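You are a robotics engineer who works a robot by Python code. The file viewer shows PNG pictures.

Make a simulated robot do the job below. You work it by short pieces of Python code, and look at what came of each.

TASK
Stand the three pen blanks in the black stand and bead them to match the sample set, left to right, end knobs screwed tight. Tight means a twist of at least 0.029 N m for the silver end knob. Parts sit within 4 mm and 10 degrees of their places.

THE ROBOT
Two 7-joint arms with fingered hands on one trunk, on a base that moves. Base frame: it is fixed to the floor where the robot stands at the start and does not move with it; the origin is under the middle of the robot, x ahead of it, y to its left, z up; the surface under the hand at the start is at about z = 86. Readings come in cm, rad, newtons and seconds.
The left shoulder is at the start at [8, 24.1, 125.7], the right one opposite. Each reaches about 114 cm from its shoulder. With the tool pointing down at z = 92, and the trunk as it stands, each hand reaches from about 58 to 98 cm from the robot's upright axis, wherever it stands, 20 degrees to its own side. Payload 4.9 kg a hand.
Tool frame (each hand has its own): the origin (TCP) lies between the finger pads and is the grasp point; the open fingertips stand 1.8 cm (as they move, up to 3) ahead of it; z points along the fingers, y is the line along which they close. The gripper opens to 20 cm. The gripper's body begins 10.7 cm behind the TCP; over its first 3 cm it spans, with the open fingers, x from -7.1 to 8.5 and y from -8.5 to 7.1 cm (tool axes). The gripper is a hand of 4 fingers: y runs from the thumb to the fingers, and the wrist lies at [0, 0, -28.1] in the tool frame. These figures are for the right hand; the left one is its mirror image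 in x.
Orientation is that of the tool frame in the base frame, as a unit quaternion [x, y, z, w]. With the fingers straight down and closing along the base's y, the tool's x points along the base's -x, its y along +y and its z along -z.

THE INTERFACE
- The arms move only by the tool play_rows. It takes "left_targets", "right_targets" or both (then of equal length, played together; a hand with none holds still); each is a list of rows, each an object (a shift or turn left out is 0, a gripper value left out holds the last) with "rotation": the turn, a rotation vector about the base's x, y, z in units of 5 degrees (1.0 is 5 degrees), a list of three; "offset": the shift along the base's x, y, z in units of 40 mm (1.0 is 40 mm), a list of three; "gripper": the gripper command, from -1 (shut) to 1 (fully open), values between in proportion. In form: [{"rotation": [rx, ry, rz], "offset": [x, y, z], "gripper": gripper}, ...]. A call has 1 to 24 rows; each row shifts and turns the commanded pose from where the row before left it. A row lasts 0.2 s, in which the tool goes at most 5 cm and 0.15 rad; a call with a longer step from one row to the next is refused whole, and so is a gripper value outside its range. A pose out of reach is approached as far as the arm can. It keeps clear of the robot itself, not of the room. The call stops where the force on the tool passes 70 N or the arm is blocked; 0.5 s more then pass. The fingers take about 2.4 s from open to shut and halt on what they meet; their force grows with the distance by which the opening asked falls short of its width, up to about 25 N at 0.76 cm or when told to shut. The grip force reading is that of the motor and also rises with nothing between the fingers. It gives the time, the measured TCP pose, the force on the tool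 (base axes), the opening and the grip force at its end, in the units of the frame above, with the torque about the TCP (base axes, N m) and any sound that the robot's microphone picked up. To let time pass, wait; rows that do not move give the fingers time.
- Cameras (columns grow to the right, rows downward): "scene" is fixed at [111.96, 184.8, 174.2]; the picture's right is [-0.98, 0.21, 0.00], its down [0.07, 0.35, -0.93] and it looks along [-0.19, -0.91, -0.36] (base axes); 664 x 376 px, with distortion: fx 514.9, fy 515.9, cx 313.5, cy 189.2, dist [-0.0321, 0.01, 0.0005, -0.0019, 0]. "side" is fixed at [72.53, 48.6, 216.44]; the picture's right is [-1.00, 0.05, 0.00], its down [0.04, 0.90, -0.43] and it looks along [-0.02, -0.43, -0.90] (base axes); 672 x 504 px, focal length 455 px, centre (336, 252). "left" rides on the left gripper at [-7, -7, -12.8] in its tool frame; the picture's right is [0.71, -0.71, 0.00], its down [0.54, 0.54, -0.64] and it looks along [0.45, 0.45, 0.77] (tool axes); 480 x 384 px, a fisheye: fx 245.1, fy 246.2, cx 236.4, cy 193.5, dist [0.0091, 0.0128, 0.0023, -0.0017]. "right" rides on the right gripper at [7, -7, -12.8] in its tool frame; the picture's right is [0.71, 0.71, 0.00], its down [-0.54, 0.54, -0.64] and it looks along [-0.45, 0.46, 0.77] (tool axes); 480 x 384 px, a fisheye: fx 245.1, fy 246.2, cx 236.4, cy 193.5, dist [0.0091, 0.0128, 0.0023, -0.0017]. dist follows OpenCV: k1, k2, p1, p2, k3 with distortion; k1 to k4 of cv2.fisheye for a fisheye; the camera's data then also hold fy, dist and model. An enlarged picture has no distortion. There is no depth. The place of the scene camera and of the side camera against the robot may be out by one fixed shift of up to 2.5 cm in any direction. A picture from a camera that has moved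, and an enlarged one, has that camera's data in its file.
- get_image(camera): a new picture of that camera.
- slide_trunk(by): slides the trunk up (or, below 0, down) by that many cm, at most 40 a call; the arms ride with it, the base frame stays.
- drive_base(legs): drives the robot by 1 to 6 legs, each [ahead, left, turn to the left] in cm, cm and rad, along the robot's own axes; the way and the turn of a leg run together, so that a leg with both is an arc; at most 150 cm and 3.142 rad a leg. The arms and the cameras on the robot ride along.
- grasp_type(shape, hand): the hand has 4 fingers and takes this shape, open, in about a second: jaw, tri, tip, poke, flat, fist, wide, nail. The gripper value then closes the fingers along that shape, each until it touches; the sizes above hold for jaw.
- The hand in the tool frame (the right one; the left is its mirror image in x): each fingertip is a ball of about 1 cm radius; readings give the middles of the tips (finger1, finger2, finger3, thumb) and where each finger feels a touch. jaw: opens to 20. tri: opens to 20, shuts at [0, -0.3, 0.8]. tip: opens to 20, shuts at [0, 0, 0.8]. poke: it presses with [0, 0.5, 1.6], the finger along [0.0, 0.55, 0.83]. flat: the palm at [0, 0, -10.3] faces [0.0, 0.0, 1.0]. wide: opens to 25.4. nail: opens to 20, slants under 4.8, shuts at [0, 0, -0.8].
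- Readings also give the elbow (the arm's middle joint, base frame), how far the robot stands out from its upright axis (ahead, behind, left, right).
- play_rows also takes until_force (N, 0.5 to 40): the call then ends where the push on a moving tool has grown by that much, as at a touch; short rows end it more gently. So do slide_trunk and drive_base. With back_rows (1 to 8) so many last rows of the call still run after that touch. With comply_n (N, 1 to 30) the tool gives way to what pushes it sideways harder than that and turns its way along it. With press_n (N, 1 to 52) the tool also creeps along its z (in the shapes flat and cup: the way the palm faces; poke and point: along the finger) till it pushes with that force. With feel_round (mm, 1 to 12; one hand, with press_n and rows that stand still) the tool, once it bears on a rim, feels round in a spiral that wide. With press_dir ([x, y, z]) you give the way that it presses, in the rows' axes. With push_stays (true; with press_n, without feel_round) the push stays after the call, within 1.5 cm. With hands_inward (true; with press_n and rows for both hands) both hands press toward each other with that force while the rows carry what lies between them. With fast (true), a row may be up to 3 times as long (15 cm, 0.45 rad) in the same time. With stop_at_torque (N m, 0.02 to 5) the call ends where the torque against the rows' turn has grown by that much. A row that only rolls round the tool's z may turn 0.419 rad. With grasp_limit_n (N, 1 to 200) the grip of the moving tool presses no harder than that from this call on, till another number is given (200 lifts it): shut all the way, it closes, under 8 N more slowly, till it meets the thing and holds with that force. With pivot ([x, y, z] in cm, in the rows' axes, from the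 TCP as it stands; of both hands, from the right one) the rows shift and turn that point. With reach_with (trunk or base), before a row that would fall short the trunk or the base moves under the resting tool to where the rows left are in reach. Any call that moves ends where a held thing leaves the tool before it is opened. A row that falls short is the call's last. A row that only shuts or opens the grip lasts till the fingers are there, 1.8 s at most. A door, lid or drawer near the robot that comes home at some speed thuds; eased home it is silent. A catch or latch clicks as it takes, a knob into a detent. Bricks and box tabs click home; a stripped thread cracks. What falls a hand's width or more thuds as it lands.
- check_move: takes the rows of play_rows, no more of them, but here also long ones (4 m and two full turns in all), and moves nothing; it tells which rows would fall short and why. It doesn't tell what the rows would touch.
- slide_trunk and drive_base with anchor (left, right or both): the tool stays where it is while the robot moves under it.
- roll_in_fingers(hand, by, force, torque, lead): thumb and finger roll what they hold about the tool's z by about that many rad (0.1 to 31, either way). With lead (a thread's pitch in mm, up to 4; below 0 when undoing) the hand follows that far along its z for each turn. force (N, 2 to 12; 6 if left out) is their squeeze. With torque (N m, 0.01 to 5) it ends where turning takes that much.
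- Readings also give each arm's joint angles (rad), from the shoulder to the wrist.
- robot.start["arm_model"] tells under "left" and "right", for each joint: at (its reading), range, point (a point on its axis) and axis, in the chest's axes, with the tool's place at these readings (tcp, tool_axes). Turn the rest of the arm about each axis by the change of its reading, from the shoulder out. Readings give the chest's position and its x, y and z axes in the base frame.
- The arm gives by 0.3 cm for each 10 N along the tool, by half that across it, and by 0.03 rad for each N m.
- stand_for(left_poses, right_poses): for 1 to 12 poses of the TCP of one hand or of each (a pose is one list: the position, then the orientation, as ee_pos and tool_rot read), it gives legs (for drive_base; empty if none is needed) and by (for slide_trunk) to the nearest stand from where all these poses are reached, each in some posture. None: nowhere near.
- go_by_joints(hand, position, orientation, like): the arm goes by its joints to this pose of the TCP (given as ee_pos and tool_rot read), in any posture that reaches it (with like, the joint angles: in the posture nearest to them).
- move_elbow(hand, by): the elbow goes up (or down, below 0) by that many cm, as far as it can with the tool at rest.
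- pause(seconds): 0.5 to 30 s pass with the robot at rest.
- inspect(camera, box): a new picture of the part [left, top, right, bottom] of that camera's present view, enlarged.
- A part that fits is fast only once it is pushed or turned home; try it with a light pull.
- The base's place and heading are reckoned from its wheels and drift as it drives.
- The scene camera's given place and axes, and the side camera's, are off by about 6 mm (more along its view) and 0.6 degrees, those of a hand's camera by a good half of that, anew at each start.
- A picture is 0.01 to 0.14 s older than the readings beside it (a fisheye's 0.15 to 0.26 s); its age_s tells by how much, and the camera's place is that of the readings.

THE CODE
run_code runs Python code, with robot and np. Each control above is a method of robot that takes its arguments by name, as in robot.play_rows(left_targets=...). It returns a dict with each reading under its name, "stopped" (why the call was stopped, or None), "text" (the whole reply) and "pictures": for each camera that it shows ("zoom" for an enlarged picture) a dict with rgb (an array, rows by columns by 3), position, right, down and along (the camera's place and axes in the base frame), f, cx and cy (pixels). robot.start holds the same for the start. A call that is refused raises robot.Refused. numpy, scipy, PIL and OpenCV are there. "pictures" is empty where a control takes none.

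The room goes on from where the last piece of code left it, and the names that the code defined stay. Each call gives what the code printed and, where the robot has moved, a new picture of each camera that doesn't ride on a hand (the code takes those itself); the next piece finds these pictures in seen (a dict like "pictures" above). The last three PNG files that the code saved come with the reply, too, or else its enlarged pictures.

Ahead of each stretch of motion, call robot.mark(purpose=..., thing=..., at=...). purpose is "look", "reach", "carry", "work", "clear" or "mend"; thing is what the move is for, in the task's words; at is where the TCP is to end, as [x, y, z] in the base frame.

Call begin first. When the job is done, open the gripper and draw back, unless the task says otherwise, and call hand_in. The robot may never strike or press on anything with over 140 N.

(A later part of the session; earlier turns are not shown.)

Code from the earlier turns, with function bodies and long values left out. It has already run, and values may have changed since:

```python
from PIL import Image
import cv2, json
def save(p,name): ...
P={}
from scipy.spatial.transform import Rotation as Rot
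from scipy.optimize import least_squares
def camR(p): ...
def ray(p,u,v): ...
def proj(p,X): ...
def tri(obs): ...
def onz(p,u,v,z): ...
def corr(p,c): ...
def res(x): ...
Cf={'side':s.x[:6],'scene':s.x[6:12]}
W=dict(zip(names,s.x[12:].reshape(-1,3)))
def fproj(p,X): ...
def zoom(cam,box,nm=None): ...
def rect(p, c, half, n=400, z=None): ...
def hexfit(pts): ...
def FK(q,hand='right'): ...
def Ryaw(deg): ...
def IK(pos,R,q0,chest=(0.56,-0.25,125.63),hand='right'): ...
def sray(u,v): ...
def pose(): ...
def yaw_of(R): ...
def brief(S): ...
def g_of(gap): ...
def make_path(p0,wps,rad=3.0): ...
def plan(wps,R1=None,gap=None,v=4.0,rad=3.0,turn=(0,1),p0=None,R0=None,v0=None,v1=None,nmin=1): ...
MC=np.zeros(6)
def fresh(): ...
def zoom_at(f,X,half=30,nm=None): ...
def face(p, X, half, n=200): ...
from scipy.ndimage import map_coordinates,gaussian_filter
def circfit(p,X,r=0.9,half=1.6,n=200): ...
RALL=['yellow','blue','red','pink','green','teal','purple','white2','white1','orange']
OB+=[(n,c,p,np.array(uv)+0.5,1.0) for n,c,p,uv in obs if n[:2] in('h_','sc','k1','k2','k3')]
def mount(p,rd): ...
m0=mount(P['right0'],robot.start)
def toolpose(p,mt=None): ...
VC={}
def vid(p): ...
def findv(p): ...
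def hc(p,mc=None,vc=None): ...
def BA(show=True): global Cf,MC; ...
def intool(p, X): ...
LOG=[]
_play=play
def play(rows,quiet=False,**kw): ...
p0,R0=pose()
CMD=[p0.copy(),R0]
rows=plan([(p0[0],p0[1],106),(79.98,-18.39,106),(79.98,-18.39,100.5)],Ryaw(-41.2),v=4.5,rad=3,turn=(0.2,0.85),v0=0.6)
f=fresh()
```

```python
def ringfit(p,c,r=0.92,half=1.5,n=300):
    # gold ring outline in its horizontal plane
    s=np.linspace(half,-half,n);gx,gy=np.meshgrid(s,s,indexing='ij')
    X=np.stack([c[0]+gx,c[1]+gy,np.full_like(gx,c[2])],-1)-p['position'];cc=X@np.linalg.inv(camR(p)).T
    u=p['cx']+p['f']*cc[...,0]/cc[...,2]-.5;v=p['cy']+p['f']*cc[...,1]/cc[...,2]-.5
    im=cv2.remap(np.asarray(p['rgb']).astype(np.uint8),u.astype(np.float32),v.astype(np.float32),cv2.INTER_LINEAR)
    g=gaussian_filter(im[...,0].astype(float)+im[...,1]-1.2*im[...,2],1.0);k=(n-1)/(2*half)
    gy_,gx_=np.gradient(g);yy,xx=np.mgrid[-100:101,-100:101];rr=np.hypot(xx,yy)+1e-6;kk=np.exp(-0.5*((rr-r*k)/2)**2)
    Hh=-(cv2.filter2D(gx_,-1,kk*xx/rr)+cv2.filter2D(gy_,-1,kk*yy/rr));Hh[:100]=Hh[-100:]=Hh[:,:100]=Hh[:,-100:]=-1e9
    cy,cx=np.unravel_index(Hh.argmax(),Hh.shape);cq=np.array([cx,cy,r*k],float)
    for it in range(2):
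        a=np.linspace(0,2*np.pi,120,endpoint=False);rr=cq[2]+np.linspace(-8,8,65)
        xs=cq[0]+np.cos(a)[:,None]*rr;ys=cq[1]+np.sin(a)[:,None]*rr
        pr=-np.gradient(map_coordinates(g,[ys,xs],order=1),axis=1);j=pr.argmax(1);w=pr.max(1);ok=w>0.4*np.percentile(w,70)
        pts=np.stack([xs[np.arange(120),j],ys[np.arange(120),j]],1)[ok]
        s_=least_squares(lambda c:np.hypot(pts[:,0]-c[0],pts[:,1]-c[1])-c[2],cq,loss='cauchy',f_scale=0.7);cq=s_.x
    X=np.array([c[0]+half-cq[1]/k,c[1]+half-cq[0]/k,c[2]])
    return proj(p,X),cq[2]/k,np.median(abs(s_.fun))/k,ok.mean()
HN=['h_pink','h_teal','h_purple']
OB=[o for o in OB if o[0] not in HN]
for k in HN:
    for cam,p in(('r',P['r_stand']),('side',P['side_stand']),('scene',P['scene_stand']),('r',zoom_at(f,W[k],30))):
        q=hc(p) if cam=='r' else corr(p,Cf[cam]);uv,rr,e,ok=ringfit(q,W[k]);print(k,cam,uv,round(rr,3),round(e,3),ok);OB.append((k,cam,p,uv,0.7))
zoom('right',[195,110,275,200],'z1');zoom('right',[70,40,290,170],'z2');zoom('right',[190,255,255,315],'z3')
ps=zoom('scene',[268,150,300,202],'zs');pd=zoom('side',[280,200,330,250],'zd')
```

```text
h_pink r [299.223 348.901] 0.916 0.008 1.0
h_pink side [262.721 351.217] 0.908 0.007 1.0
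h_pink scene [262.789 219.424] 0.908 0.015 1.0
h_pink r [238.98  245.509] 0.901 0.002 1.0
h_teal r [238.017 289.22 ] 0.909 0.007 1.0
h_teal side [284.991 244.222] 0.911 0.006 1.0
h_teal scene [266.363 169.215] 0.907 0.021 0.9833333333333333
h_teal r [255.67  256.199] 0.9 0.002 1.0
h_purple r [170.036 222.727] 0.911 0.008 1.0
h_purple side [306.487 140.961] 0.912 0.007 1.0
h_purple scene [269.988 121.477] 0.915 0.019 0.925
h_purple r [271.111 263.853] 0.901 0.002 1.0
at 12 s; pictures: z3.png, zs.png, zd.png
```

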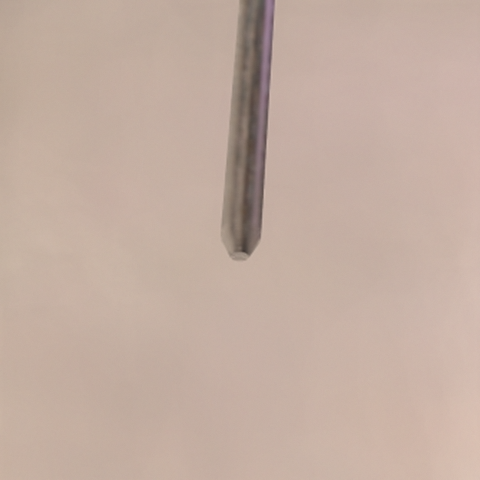

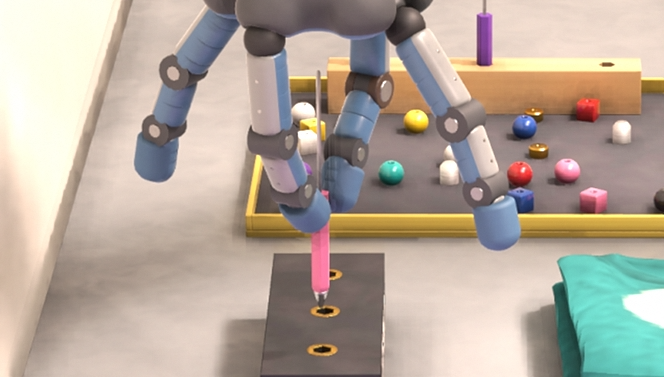

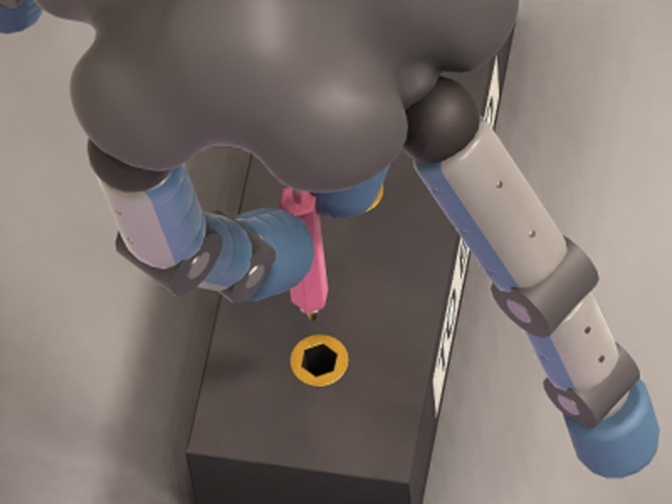

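View /workdir/runs/start0/z1.png

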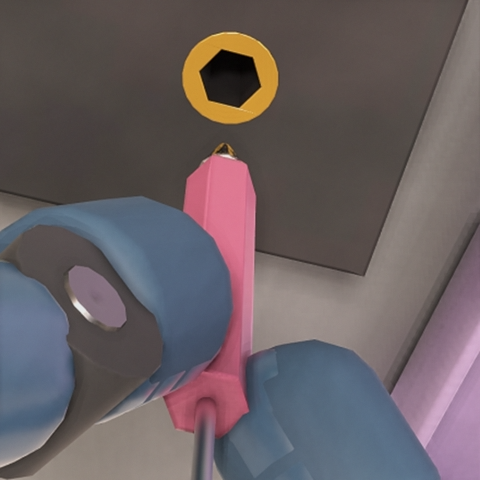

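View /workdir/runs/start0/z2.png

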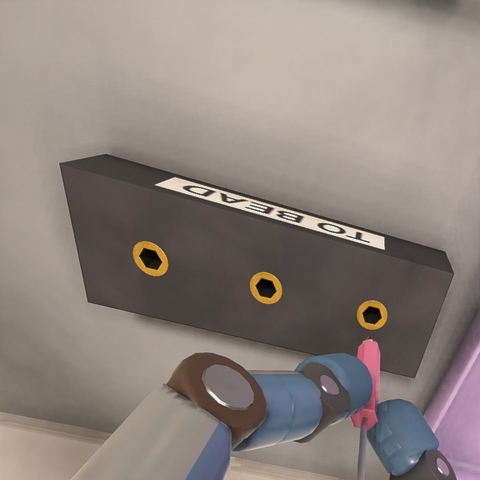

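```python
OB+=[('sc1','r',P['z2'],(88,302),0.8),('sc2','r',P['z2'],(59.5,163),0.8),('sc3','r',P['z2'],(415.5,377.5),0.8),('sc4','r',P['z2'],(454,273),0.8),('sc3','r',P['z1'],(364,276),1.0)]
BA()
h1,h3,zs,zd=hc(P['z1']),hc(P['z3']),corr(P['zs'],Cf['scene']),corr(P['zd'],Cf['side'])
for k in HN: print(k,proj(zs,W[k]),proj(zd,W[k]))
bt=tri([(h1,224,145),(zs,321.5,310),(zd,312,320)]);tp=tri([(h1,206,403),(zd,298,199)]);rt=tri([(h3,240,257),(zs,319,70.5)])
print(bt,tp,rt)
ax=rt[0]-bt[0];print(np.linalg.norm(ax),ax/np.linalg.norm(ax),np.linalg.norm(rt[0]-tp[0]))
print('socket',hexfit([onz(h1,*uv,W['h_pink'][2]) for uv in [(222,48.5),(252.5,54.5),(261.5,85),(238.5,108.5),(208,101.5),(199.5,72)]]))
print('barrel',hexfit([onz(h1,*uv,tp[0][2]) for uv in [(203,370),(240,378),(248,411),(217,436),(178,428),(166,396)]]))
print(intool(f,bt[0]),intool(f,tp[0]),intool(f,rt[0]))
```

```text
MC [0.38  0.054 0.108] [-0.7 -5.3 -6. ] sd [0.083 0.2   0.233] [2.303 2.307 2.254] rms 0.34629428718439575
{'side': array([ 0.114, -0.452,  1.185,  0.   ,  0.002,  0.006]), 'scene': array([ 0.014, -0.086,  0.422,  0.001,  0.007, -0.01 ])}
[ 46.08 -64.62 128.02] [-0.01   0.002  0.014] [1.627 1.032 1.494]
[ 41.23 -66.06 118.52] [ 0.029  0.013 -0.05 ] [-0.98   1.405 -0.823]
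[ 41.18 -65.77 106.9 ] [-0.018 -0.015  0.011] [-0.981 -0.109 -1.168]
[ 69.96 -18.97 113.38] [-0.     0.001  0.019] [-1.348 -0.131  0.764]
blue [ 57.581 -64.929  87.666]
green [ 47.946 -56.062  87.667]
h_pink [ 79.978 -18.481  90.717]
h_purple [ 77.632 -30.654  90.726]
h_teal [ 78.804 -24.57   90.723]
k1 [ 98.775  40.879 102.581]
k2 [ 92.698  41.863 102.578]
k3 [ 86.549  42.783 102.578]
orange [ 76.339 -52.155  87.667]
pink [ 56.684 -55.027  87.666]
pinktip0 [ 50.211 -70.259 101.533]
pinktop0 [ 50.231 -70.269  94.085]
purple [ 75.096 -58.229  87.667]
red [ 60.049 -55.094  87.666]
sc1 [ 80.345 -35.064  90.674]
sc2 [ 73.474 -33.677  90.728]
sc3 [ 84.117 -15.411  90.704]
sc4 [ 77.216 -14.095  90.646]
teal [ 68.802 -57.072  87.667]
white1 [ 72.789 -70.932  87.667]
white2 [ 63.629 -59.802  87.667]
yellow [ 65.051 -67.662  87.668]
h_pink [322.113 349.758] [320.782 360.098]
h_teal [324.991 311.186] [356.076 189.023]
h_purple [327.695 274.594] [390.027  24.227]
(array([ 80.041, -18.523,  93.266]), [np.float64(0.023638325844105166), np.float64(0.07329791774248237), np.float64(0.05015598257417445)]) (array([ 80.014, -18.598, 100.64 ]), [np.float64(0.020051228651448365), np.float64(0.020051228651446117)]) (array([ 79.903, -18.607, 108.12 ]), [np.float64(0.054903346592236654), np.float64(0.054903346592219654)])
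14.854193850615992 [-0.009 -0.006  1.   ] 7.480533939418688
socket (array([ 79.97 , -18.477]), np.float64(20.410285188995136), np.float64(1.0619685964422267))
barrel (array([ 80.002, -18.55 ]), np.float64(17.572348768435646), np.float64(0.9566854043519263))
[-0.188 -0.077  7.322] [-0.212 -0.161 -0.051] [-0.13  -0.251 -7.53 ]
at 12 s; pictures: none, as the robot has not moved
```

```python
def row(d=(0,0,0),rv=(0,0,0),gap=None):
    r={'offset':(np.array(d,float)/4).tolist(),'rotation':(np.array(rv,float)/np.radians(5)).tolist()}
    if gap is not None:r['gripper']=g_of(gap)
    return r
def ins_rows(tip,axis,sock,dyaw,depth,tcp):
    w=np.cross(axis/np.linalg.norm(axis),[0,0,1.])+[0,0,np.radians(dyaw)]
    d=np.array(sock)-tip-np.cross(w,tip-tcp);d[2]=0
    steps=[0.5]*int((depth-0.6)/0.5);rem=depth+0.35-sum(steps);n=int(np.ceil(rem/0.14));steps+=[rem/n]*n
    return [row(d*(0.5 if i<2 else 0)+[0,0,-s],w*(0.5 if i<2 else 0)) for i,s in enumerate(steps)]
rows=ins_rows(bt[0],ax,W['h_pink'],1.5,6.55,pose()[0]);print(len(rows),rows[0])
play(rows,until_force=4)
f=fresh();save(f,'r.png');zoom('right',[190,120,280,220],'z1');zoom('scene',[268,160,300,212],'zs')
```

```text
21 {'offset': [-0.00020794500678018683, 0.009996564865959083, -0.125], 'rotation': [-0.03229670626536739, 0.05292029207347946, 0.15000000000000002]}
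t 17.3 pos [79.93, -18.3, 94.0] yaw -39.9 z-axis [-0.009 -0.007 -1.   ] F [0.0, 0.8, 1.8] T [0.05, 0.01, 0.01] gap 0.59 grip 11.8 stopped stopped in row 21 (right hand): the force on the tool changed by as much as was asked; the commanded pose now lies on the row's line, as far along as the tool got
  tips [[11.62, 0.03, 0.62], [0.01, 1.24, 0.77], [-11.46, -0.03, 0.57], [-0.09, -1.13, 0.74]] q [0.569, 1.571, -1.63, 1.37, 1.581, -1.52, -0.075] chest [0.65, -0.12, 125.1]
  extra {'right_touch': [None, [0.03, 0.54, 0.8], None, [0.03, -0.55, 0.69]], "right joints allow a turn about the tool's z of": [3.142, -2.793], 'stopped in row 21 (right hand)': "the force on the tool changed by as much as was asked; the commanded pose now lies on the row's line, as far along as the tool got"}
at 17 s; pictures: scene, side, r.png, z1.png, zs.png
```

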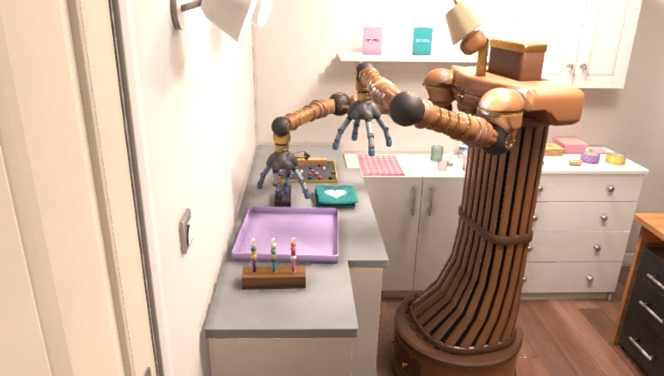

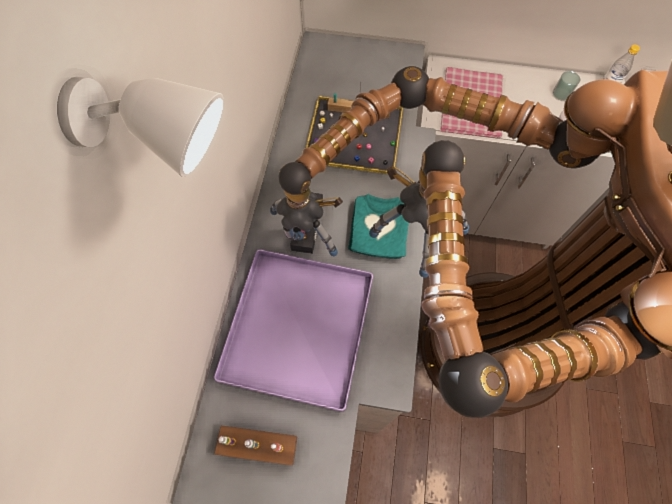

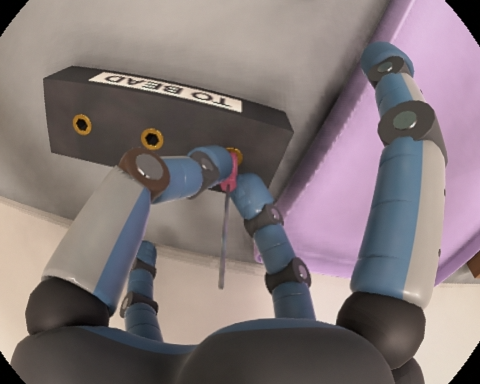

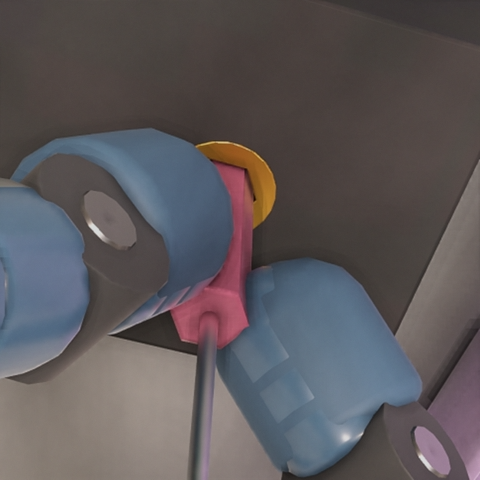

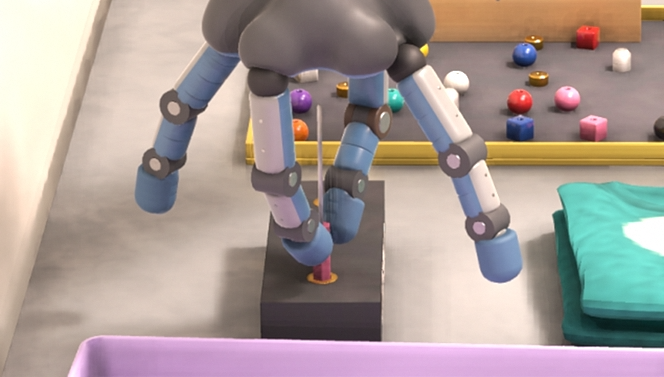

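```python
robot.mark(purpose='clear',thing='pink pen blank',at=[79.95,-18.35,106])
play([row(gap=3.0)],quiet=True)
robot.mark(purpose='reach',thing='teal pen blank',at=[67.87,-74.0,94.1])
p0,R0=pose()
rows=plan([(p0[0],p0[1],107),(67.87,-74.0,107),(67.87,-74.0,94.1)],Ryaw(-71.5),v=4.5,rad=3,turn=(0.2,0.8),v1=0.6)
print(len(rows),robot.check_move(right_targets=rows[:24])['text'])
play(rows)
f=fresh();save(f,'r.png');zoom('right',[190,140,290,240],'z1');zoom('right',[195,255,260,315],'z3')
```

```text
20 every row is in reach
right fingertips at the last pose, as now bent (base frame): [[63.4, -60.4, 95.1], [70.3, -73.2, 93.2], [72.5, -87.8, 95.2], [65.6, -74.8, 93.2]]
t 23.3 pos [67.98, -74.09, 93.98] yaw -71.4 z-axis [ 0.    -0.003 -1.   ] F [0.5, 0.8, -0.6] T [0.05, 0.0, 0.02] gap 3.04 grip 0.1 stopped None
  tips [[14.62, 0.04, -1.27], [-0.03, 2.5, 0.77], [-14.66, -0.01, -1.27], [-0.06, -2.48, 0.84]] q [1.227, 1.541, -1.604, 1.108, 1.555, -1.525, -0.442] chest [0.59, -0.26, 125.84]
  extra {"right joints allow a turn about the tool's z of": [3.316, -2.443]}
at 23 s; pictures: scene, side, r.png, z1.png, z3.png
```

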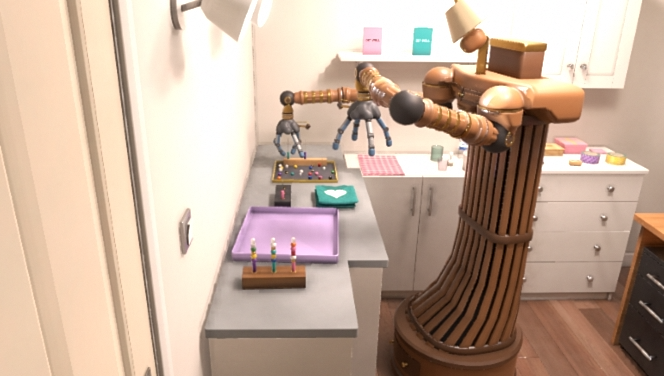

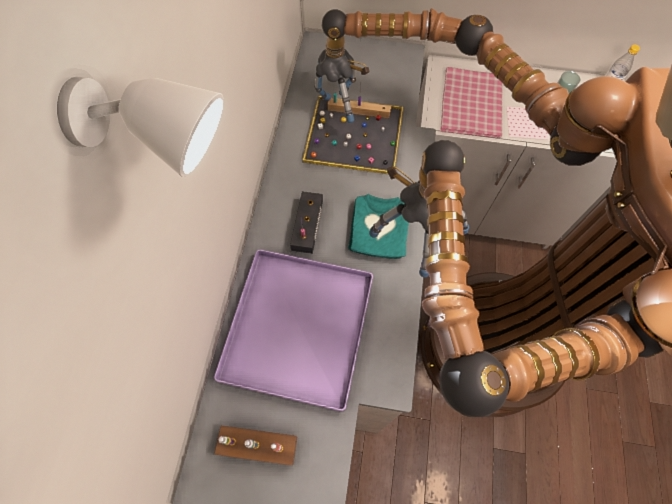

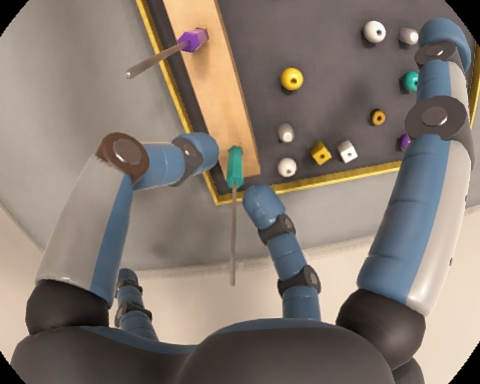

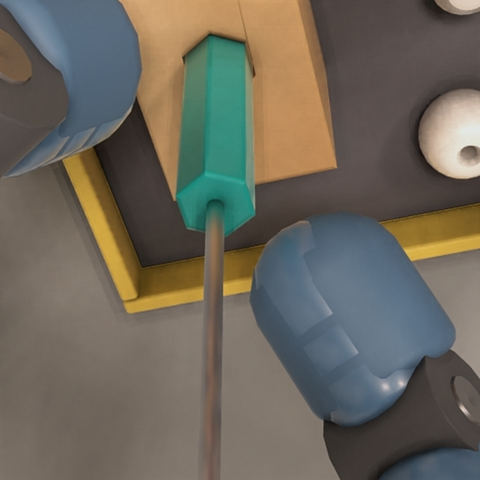

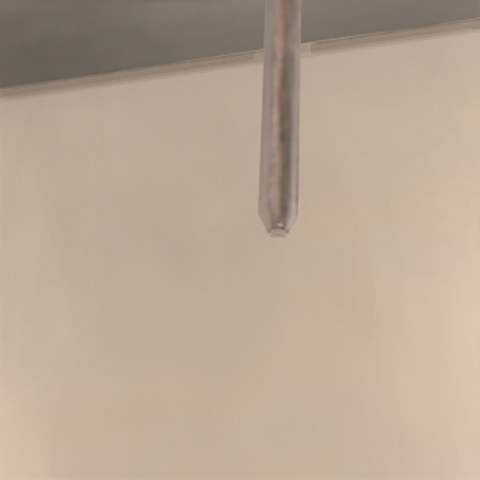

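```python
h1,h3=hc(P['z1']),hc(P['z3'])
for k in ['yellow','white1','white2']:
    p=zoom_at(f,W[k],36);uv,rr,e=circfit(hc(p),W[k]);OB.append((k,'r',p,uv,1.0));print(k,uv,round(rr,3),round(e,3))
BA(False)
h1,h3=hc(P['z1']),hc(P['z3'])
a=onz(h1,216,205,94.08);b=onz(h3,278,233,101.53);print(a,b,intool(f,a),intool(f,b))
print(hexfit([onz(h1,*uv,94.08) for uv in [(208,171),(246,180),(256,213),(224,237),(187,228),(177,195)]]))
print([ (l[2]-l[0]) for l in LOG])
zoom('right',[265,110,375,190],'z1');zoom('right',[115,15,225,95],'z2')
```

```text
yellow [224.966 277.318] 0.891 0.004
white1 [234.686 257.884] 0.892 0.004
white2 [202.785 266.452] 0.893 0.004
MC [0.364 0.062 0.126] [-0.3 -5.3 -6.8] sd [0.081 0.2   0.234] [2.169 2.209 2.107] rms 0.35463127019946333
[ 67.958 -73.922  94.08 ] [ 67.99  -73.932 101.53 ] [0.234 0.014 0.011] [ 0.21   0.023 -7.439]
(array([ 67.95 , -73.913]), np.float64(-12.616069838254619), np.float64(1.0164942634246035))
[array([-0.06,  0.07, -0.09]), array([-0.048,  0.01 ,  0.4  ]), array([-0.108, -0.03 ,  0.41 ]), array([ 0.002, -0.12 ,  0.29 ])]
at 23 s; pictures: z1.png, z2.png
```

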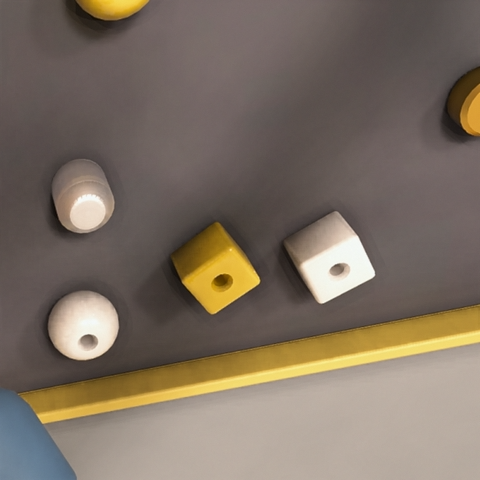

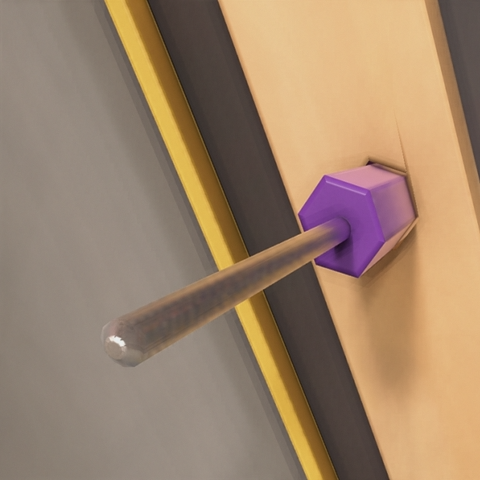

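```python
P['cubes_v']=P['z1'];h2=hc(P['z2']);W['purpletop0']=onz(h2,338,230,94.08);print(W['purpletop0'],onz(h2,115,349,101.53),hexfit([onz(h2,*uv,94.08) for uv in [(325,175),(370,190),(387,240),(359,278),(315,263),(298,215)]]))
p0,R0=pose()
play([row(R0.apply([0.2,0.05,0]),gap=2.4),row(gap=2.0),{'gripper':-1}],grasp_limit_n=12)
```

```text
[ 59.128 -72.149  94.08 ] [ 59.142 -72.096 101.53 ] (array([ 59.134, -72.082]), np.float64(-11.495130799358968), np.float64(1.0144671193458552))
t 26.0 pos [67.94, -73.86, 93.9] yaw -71.4 z-axis [ 0.    -0.003 -1.   ] F [-0.6, 0.3, -0.4] T [0.02, 0.03, 0.03] gap 1.92 grip 11.9 stopped None
  tips [[12.71, 0.03, -0.04], [0.06, 1.06, 0.41], [-12.67, 0.01, -0.02], [0.0, -1.38, 0.46]] q [1.229, 1.541, -1.602, 1.119, 1.553, -1.525, -0.435] chest [0.59, -0.25, 125.84]
  extra {'left_mean force': [-0.22, 0.24, -0.14], 'right_mean force': [-0.08, 0.0, 0.04], 'right_touch': [None, [-0.08, 0.4, 0.44], None, [0.02, -0.65, 0.51]], "right joints allow a turn about the tool's z of": [3.316, -2.443]}
at 26 s; pictures: scene, side
```

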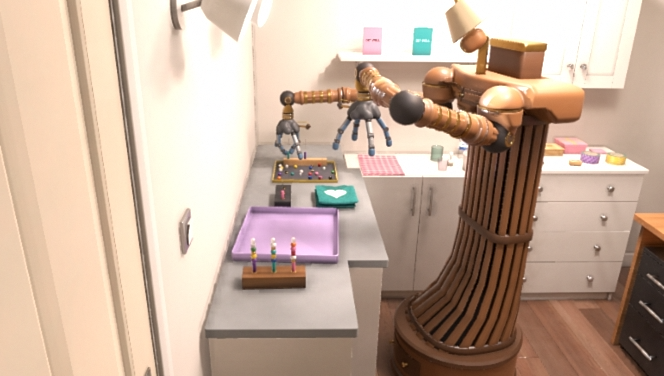

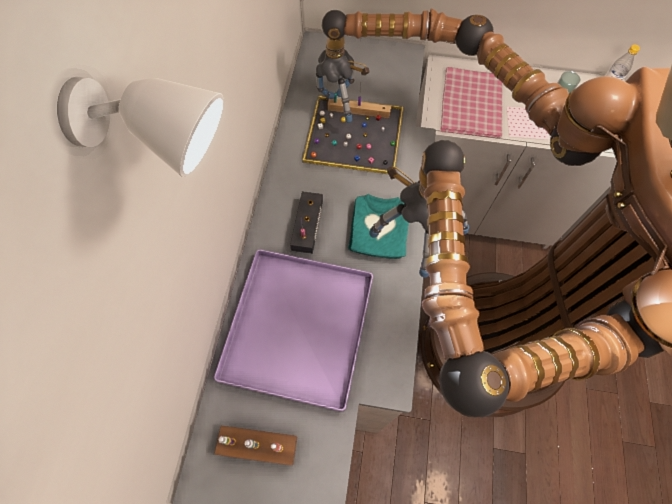

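```python
f=fresh();save(f,'r.png');zoom('right',[190,140,290,240],'z1');zoom('right',[195,255,260,315],'z3')
```

```text
at 26 s; pictures: r.png, z1.png, z3.png
```

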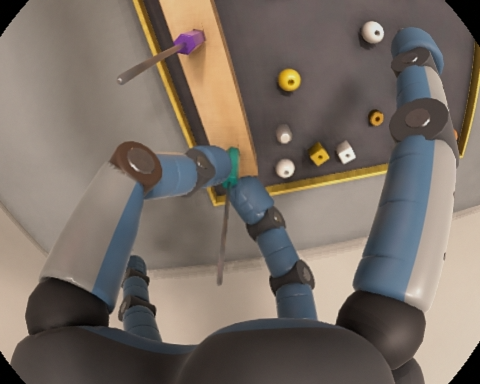

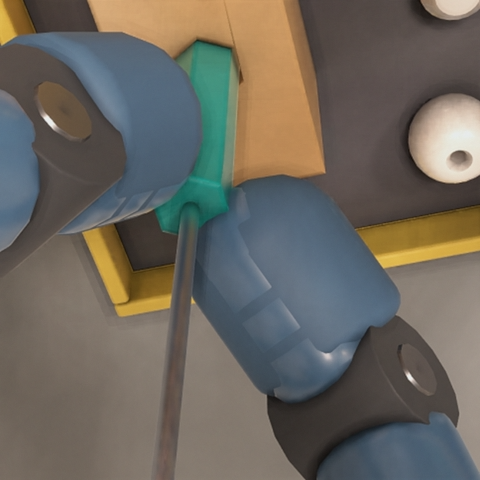

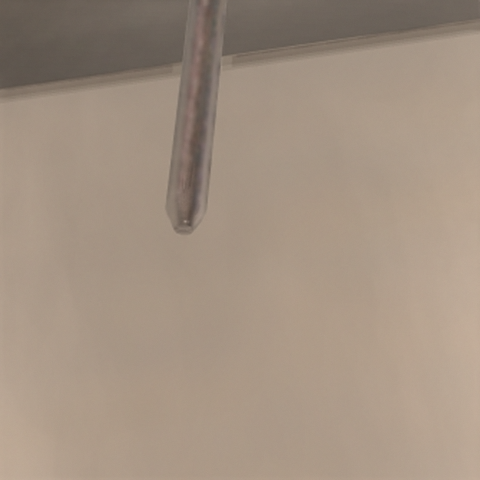

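```python
robot.mark(purpose='carry',thing='teal pen blank',at=[78.8,-24.57,94.0])
p0,R0=pose()
rows=plan([(p0[0],p0[1],106),(78.8,-24.5,106),(78.8,-24.5,99.6)],Ryaw(-40.8),v=4.5,rad=3,turn=(0.2,0.8),v0=0.6)
play(rows)
f=fresh();save(f,'r.png');zoom('right',[195,110,275,200],'z1');zoom('right',[190,255,255,315],'z3');zoom('scene',[268,150,300,202],'zs');zoom('side',[285,185,335,235],'zd')
def montage(names,out='m.png',cols=2):
    ims=[np.asarray(P[n]['rgb']).astype(np.uint8) for n in names];h=max(i.shape[0] for i in ims);w=max(i.shape[1] for i in ims)
    rows_=(len(ims)+cols-1)//cols;M=np.zeros((h*rows_,w*cols,3),np.uint8)
    for k,i in enumerate(ims):M[k//cols*h:k//cols*h+i.shape[0],k%cols*w:k%cols*w+i.shape[1]]=i
    Image.fromarray(M).save(out)
```

```text
t 29.9 pos [78.77, -24.39, 99.58] yaw -41.0 z-axis [-0.004  0.006 -1.   ] F [0.8, -0.6, -0.9] T [-0.01, 0.01, 0.04] gap 1.91 grip 11.9 stopped None
  tips [[11.53, 0.03, 0.58], [0.06, 1.06, 0.41], [-11.51, -0.05, 0.61], [-0.04, -1.31, 0.52]] q [0.691, 1.613, -1.569, 1.435, 1.616, -1.576, -0.112] chest [0.58, -0.17, 125.74]
  extra {'right_touch': [None, [0.0, 0.39, 0.47], None, [-0.01, -0.55, 0.49]], "right joints allow a turn about the tool's z of": [3.142, -2.793]}
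at 30 s; pictures: scene, side, z3.png, zs.png, zd.png
```

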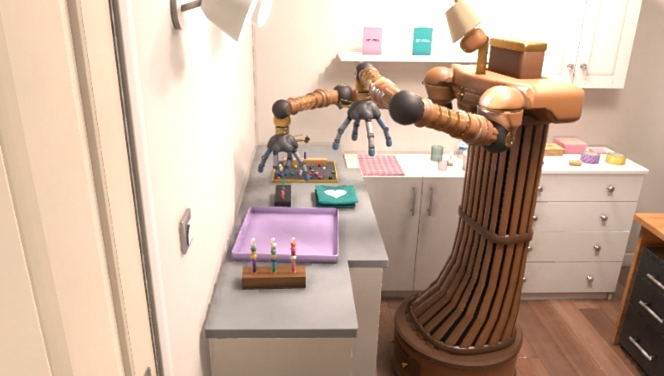

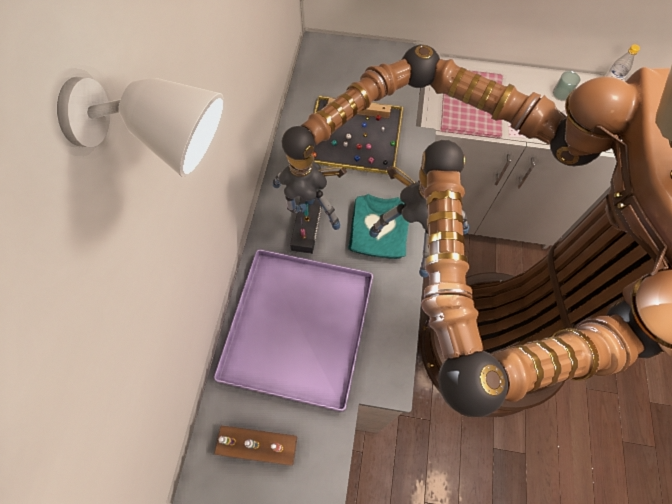

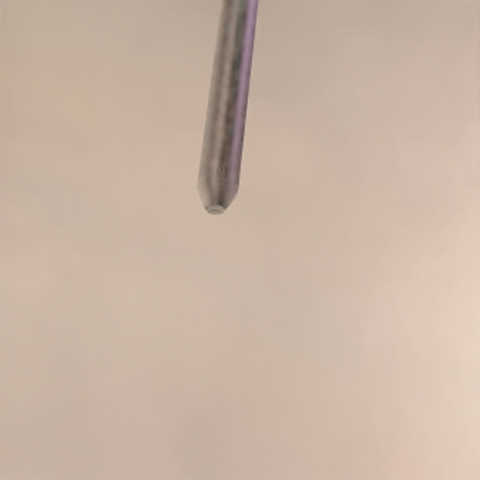

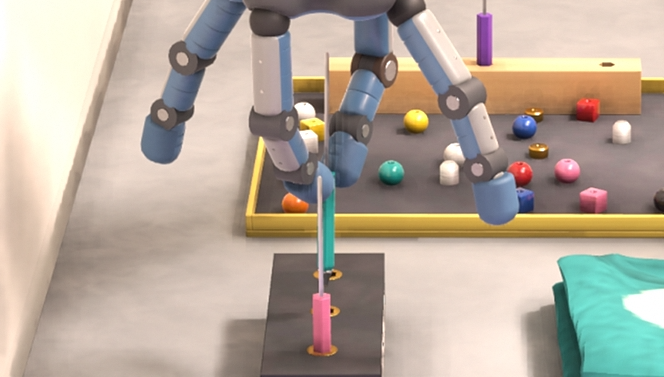

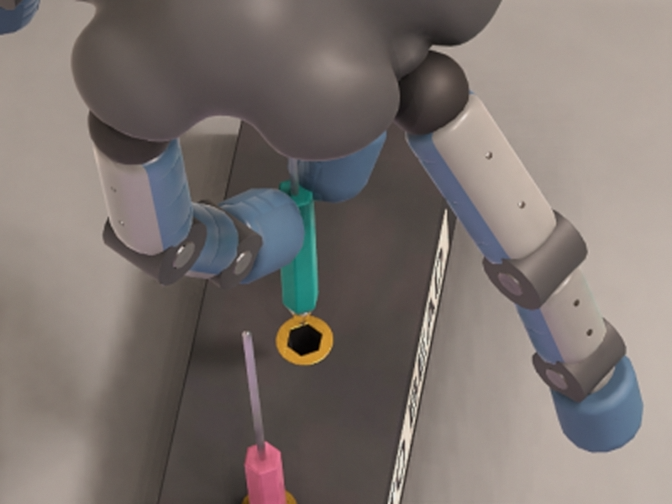

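View /workdir/runs/start0/z1.png

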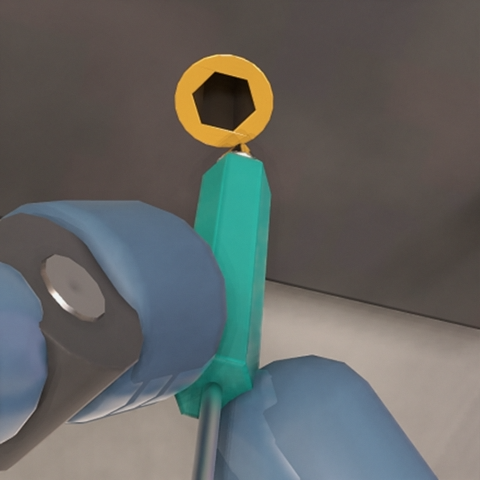

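```python
def addrings(f,ks=HN,half=32):
    for k in ks:
        p=zoom_at(f,W[k],half);uv,rr,e,ok=ringfit(hc(p),W[k]);print(k,uv,round(rr,3),round(e,3),ok)
        if e<0.008 and abs(rr-0.9)<0.02: OB.append((k,'r',p,uv,0.7 if ok>0.9 else 1.5))
addrings(f);BA(False)
h1,h3,zs,zd=hc(P['z1']),hc(P['z3']),corr(P['zs'],Cf['scene']),corr(P['zd'],Cf['side'])
bt=tri([(h1,242.5,144),(zd,304.5,324)]);tp=tri([(h1,212,389),(zd,296,193)]);rt=tri([(h3,216,210),(zs,327.5,53)])
print(bt,tp,rt,W['h_teal'],proj(zs,bt[0]),proj(zd,W['h_teal']),proj(h1,W['h_teal']))
ax=rt[0]-bt[0];print(np.linalg.norm(ax),ax/np.linalg.norm(ax),np.linalg.norm(rt[0]-tp[0]))
print('socket',hexfit([onz(h1,*uv,W['h_teal'][2]) for uv in [(215,70),(247,79),(256,109),(233,131),(202,123),(193,93)]]))
print('barrel',hexfit([onz(h1,*uv,tp[0][2]) for uv in [(212,356),(249,365),(254,398),(222,423),(184,413),(175,381)]]))
print(intool(f,bt[0]),intool(f,tp[0]),intool(f,rt[0]))
print('pink rod tip',tri([(zs,320,177.5),(zd,247,335)]))
```

```text
h_pink [223.472 255.351] 0.903 0.002 0.7833333333333333
h_teal [239.148 253.619] 0.902 0.002 0.9916666666666667
h_purple [256.404 262.114] 0.905 0.002 1.0
MC [0.365 0.062 0.129] [-0.3 -5.5 -6.5] sd [0.081 0.2   0.234] [2.164 2.184 1.958] rms 0.3473377771351241
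(array([ 78.81 , -24.2  ,  92.393]), [np.float64(0.020862105782306215), np.float64(0.020862105782299106)]) (array([ 78.653, -24.548,  99.673]), [np.float64(0.025536393948472347), np.float64(0.025536393948469314)]) (array([ 78.435, -24.863, 107.125]), [np.float64(0.06423072417228987), np.float64(0.0642307241722784)]) [ 78.846 -24.57   90.694] [326.16  287.339] [305.706 340.193] [223.625 101.604]
14.75215122454501 [-0.025 -0.045  0.999] 7.462339747219665
socket (array([ 78.835, -24.558]), np.float64(19.37539207682929), np.float64(1.0461100199712705))
barrel (array([ 78.685, -24.513]), np.float64(15.345344768608358), np.float64(0.9447402299313864))
[0.026 0.141 7.347] [-0.024 -0.218  0.066] [-0.004 -0.594 -7.387]
pink rod tip (array([ 79.988, -18.611, 101.505]), [np.float64(0.03275948946831448), np.float64(0.03275948946829548)])
at 30 s; pictures: 102_zoom.png, 103_zoom.png, 104_zoom.png
```

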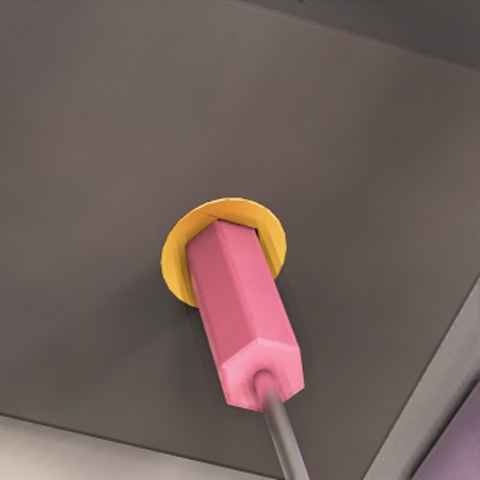

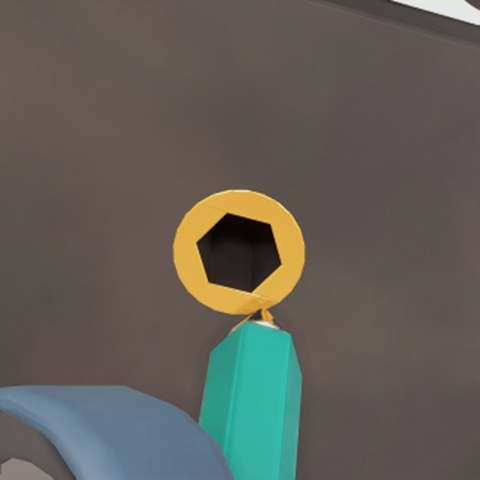

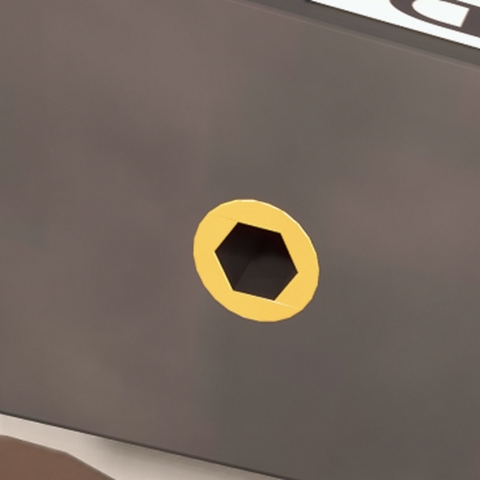

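```python
rows=ins_rows(bt[0],ax,W['h_teal'],2.5,5.6,pose()[0]);print(len(rows),rows[0])
play(rows,until_force=4)
f=fresh();zoom('right',[190,120,280,220],'z1');zoom('scene',[268,160,300,212],'zs')
```

```text
17 {'offset': [0.02842366686237141, -0.006132489793557669, -0.125], 'rotation': [-0.2571691470126597, 0.14566094235728022, 0.25]}
t 34.1 pos [79.06, -24.45, 94.05] yaw -38.5 z-axis [-0.029 -0.047 -0.998] F [0.0, 0.1, 1.8] T [0.01, 0.01, -0.01] gap 1.92 grip 11.7 stopped stopped in row 17 (right hand): the force on the tool changed by as much as was asked; the commanded pose now lies on the row's line, as far along as the tool got
  tips [[11.53, 0.03, 0.58], [0.11, 1.08, 0.34], [-11.51, -0.05, 0.61], [-0.04, -1.31, 0.52]] q [0.649, 1.567, -1.635, 1.396, 1.559, -1.555, -0.152] chest [0.61, -0.11, 125.73]
  extra {'right_touch': [None, [-0.06, 0.43, 0.41], None, [0.04, -0.59, 0.49]], "right joints allow a turn about the tool's z of": [3.142, -2.793], 'stopped in row 17 (right hand)': "the force on the tool changed by as much as was asked; the commanded pose now lies on the row's line, as far along as the tool got"}
at 34 s; pictures: scene, side, z1.png, zs.png
```

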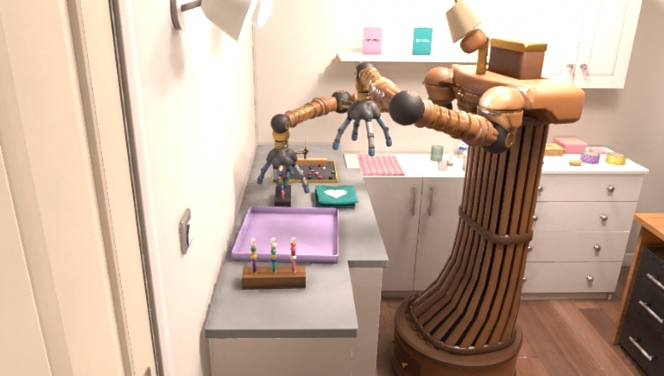

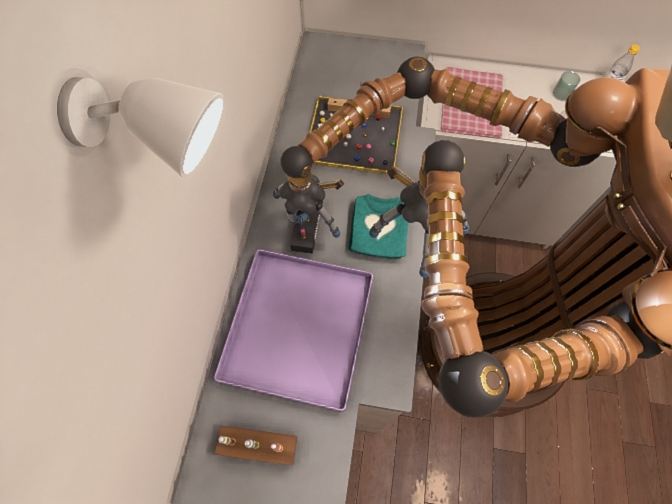

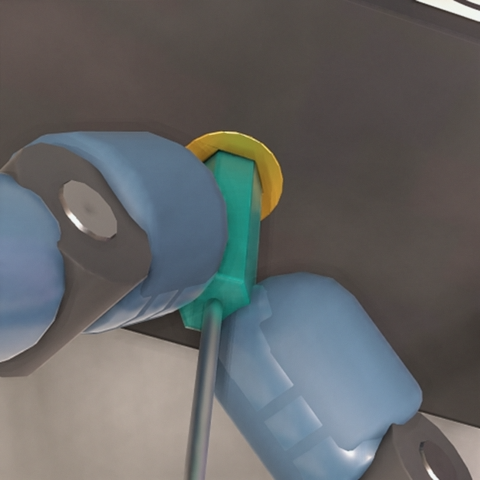

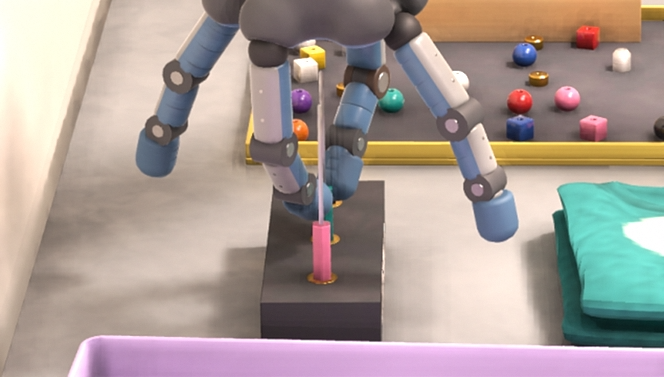

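```python
robot.mark(purpose='clear',thing='teal pen blank',at=[79.0,-24.5,106])
play([row(gap=3.0)],quiet=True)
T=np.array([59.13,-72.11,94.0])+Ryaw(-71.5).apply([0,0.13,0])
robot.mark(purpose='reach',thing='purple pen blank',at=T.tolist())
p0,R0=pose()
rows=plan([(p0[0],p0[1],107),(T[0],T[1],107),T],Ryaw(-71.5),v=4.5,rad=3,turn=(0.2,0.8),v1=0.6)
play(rows)
f=fresh();save(f,'r.png');zoom('right',[190,140,290,240],'z1');zoom('right',[195,255,260,315],'z3')
```

```text
t 40.0 pos [59.19, -72.17, 93.99] yaw -71.4 z-axis [ 0.004  0.002 -1.   ] F [-0.1, -1.2, 0.0] T [-0.02, -0.02, 0.03] gap 3.08 grip 0.1 stopped None
  tips [[14.55, 0.0, -1.29], [0.0, 2.41, 0.81], [-14.5, 0.04, -1.33], [0.03, -2.36, 0.8]] q [1.45, 1.527, -1.595, 1.454, 1.531, -1.538, -0.319] chest [0.5, -0.32, 125.84]
  extra {"right joints allow a turn about the tool's z of": [3.316, -2.618]}
at 40 s; pictures: scene, side, r.png, z1.png, z3.png
```

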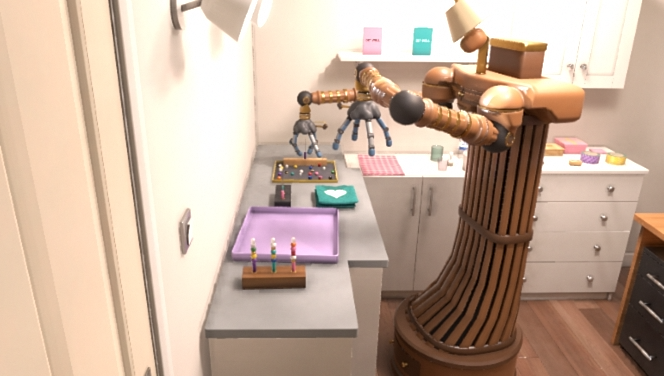

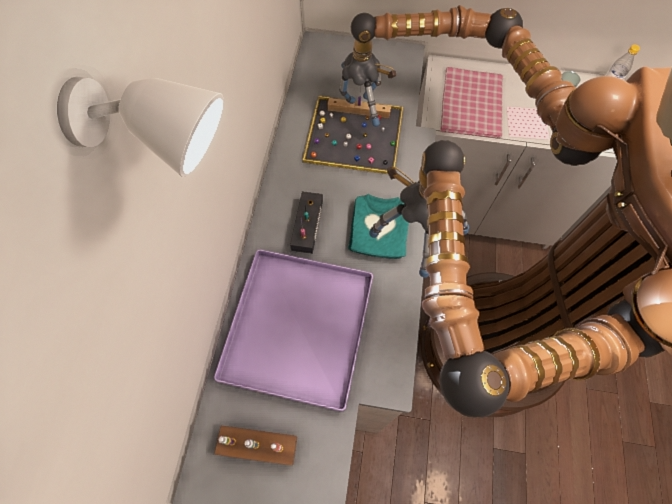

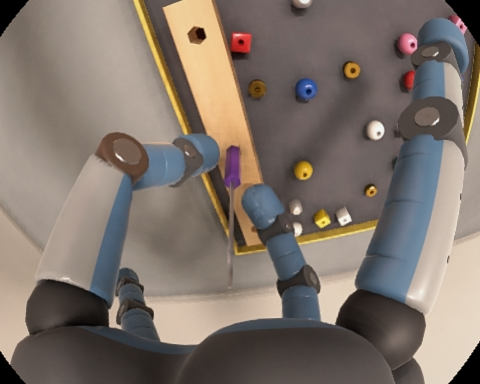

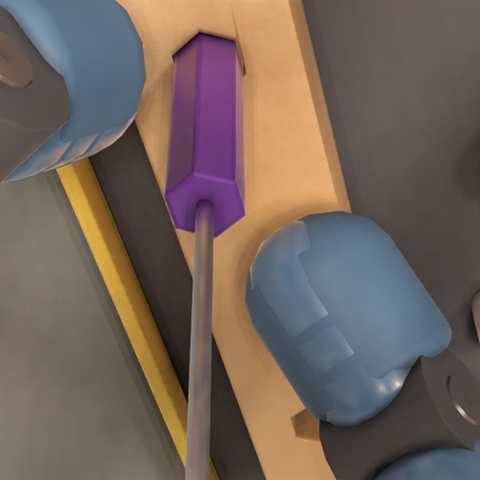

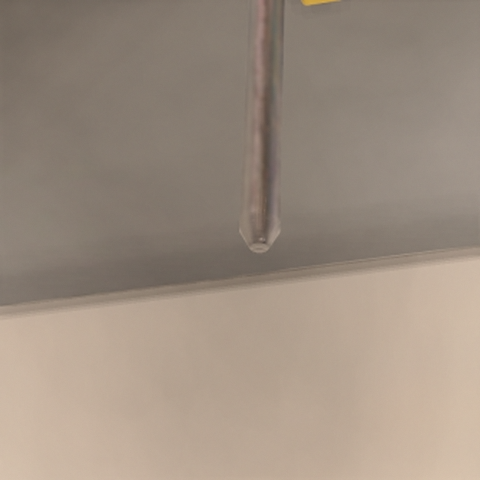

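```python
def addbeads(f,ks,half=36):
    for k in ks:
        p=zoom_at(f,W[k],half);uv,rr,e=circfit(hc(p),W[k]);print(k,uv,round(rr,3),round(e,3))
        if e<0.008 and abs(rr-0.895)<0.02:OB.append((k,'r',p,uv,1.0))
addbeads(f,['yellow','blue','white2']);BA(False)
h1=hc(P['z1']);a=onz(h1,205,204,94.08);print(a,intool(f,a))
V5={k:zoom_at(f,W[k],30) for k in['gold1','gold2','gold3','rcube','knobA','ycube','wcube']}
V5['rack']=zoom('right',[140,0,330,270])
play([{'gripper':-1}],grasp_limit_n=12)
robot.mark(purpose='carry',thing='purple pen blank',at=[77.65,-30.65,94.0])
p0,R0=pose()
rows=plan([(p0[0],p0[1],104),(77.75,-30.55,104),(77.75,-30.55,99.6)],Ryaw(-40.3),v=4.5,rad=3,turn=(0.2,0.8),v0=0.6)
play(rows)
f=fresh();zoom('right',[195,110,275,200],'z1');zoom('right',[190,255,255,315],'z3');zoom('scene',[268,145,300,197],'zs');zoom('side',[288,170,338,220],'zd')
montage(['z1','z3','zs','zd'])
```

```text
yellow [220.236 251.651] 0.894 0.003
blue [212.173 270.81 ] 0.892 0.004
white2 [202.698 266.321] 0.896 0.004
MC [0.366 0.053 0.123] [-0.1 -5.4 -6.7] sd [0.08  0.2   0.234] [2.134 2.135 1.885] rms 0.34380234989974745
[ 59.081 -72.119  94.08 ] [ 0.227 -0.189 -0.13 ]
t 41.9 pos [59.19, -72.18, 94.01] yaw -71.4 z-axis [ 0.004  0.002 -1.   ] F [-0.6, 0.2, 0.2] T [0.04, 0.01, 0.01] gap 0.81 grip 12.3 stopped None
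  tips [[13.22, 0.07, -0.26], [-0.04, 1.23, 0.61], [-13.21, -0.01, -0.26], [0.0, -1.22, 0.76]] q [1.45, 1.529, -1.595, 1.454, 1.531, -1.538, -0.319] chest [0.5, -0.32, 125.84]
  extra {'left_mean force': [-0.01, -0.02, 0.06], 'right_mean force': [0.1, -0.08, 0.14], 'right_touch': [None, [-0.06, 0.51, 0.69], None, [-0.01, -0.52, 0.78]], "right joints allow a turn about the tool's z of": [3.316, -2.618]}
t 45.6 pos [77.79, -30.41, 99.53] yaw -40.2 z-axis [ 0.001  0.002 -1.   ] F [-0.1, -0.2, -0.9] T [0.01, 0.01, 0.01] gap 0.8 grip 11.8 stopped None
  tips [[11.66, 0.07, 0.5], [-0.04, 1.23, 0.61], [-11.64, 0.01, 0.56], [0.0, -1.22, 0.76]] q [0.791, 1.6, -1.553, 1.468, 1.597, -1.587, -0.192] chest [0.58, -0.05, 125.7]
  extra {'right_touch': [None, [0.02, 0.53, 0.66], None, [0.04, -0.47, 0.71]], "right joints allow a turn about the tool's z of": [3.142, -2.793]}
at 46 s; pictures: scene, side, zs.png, zd.png, m.png
```

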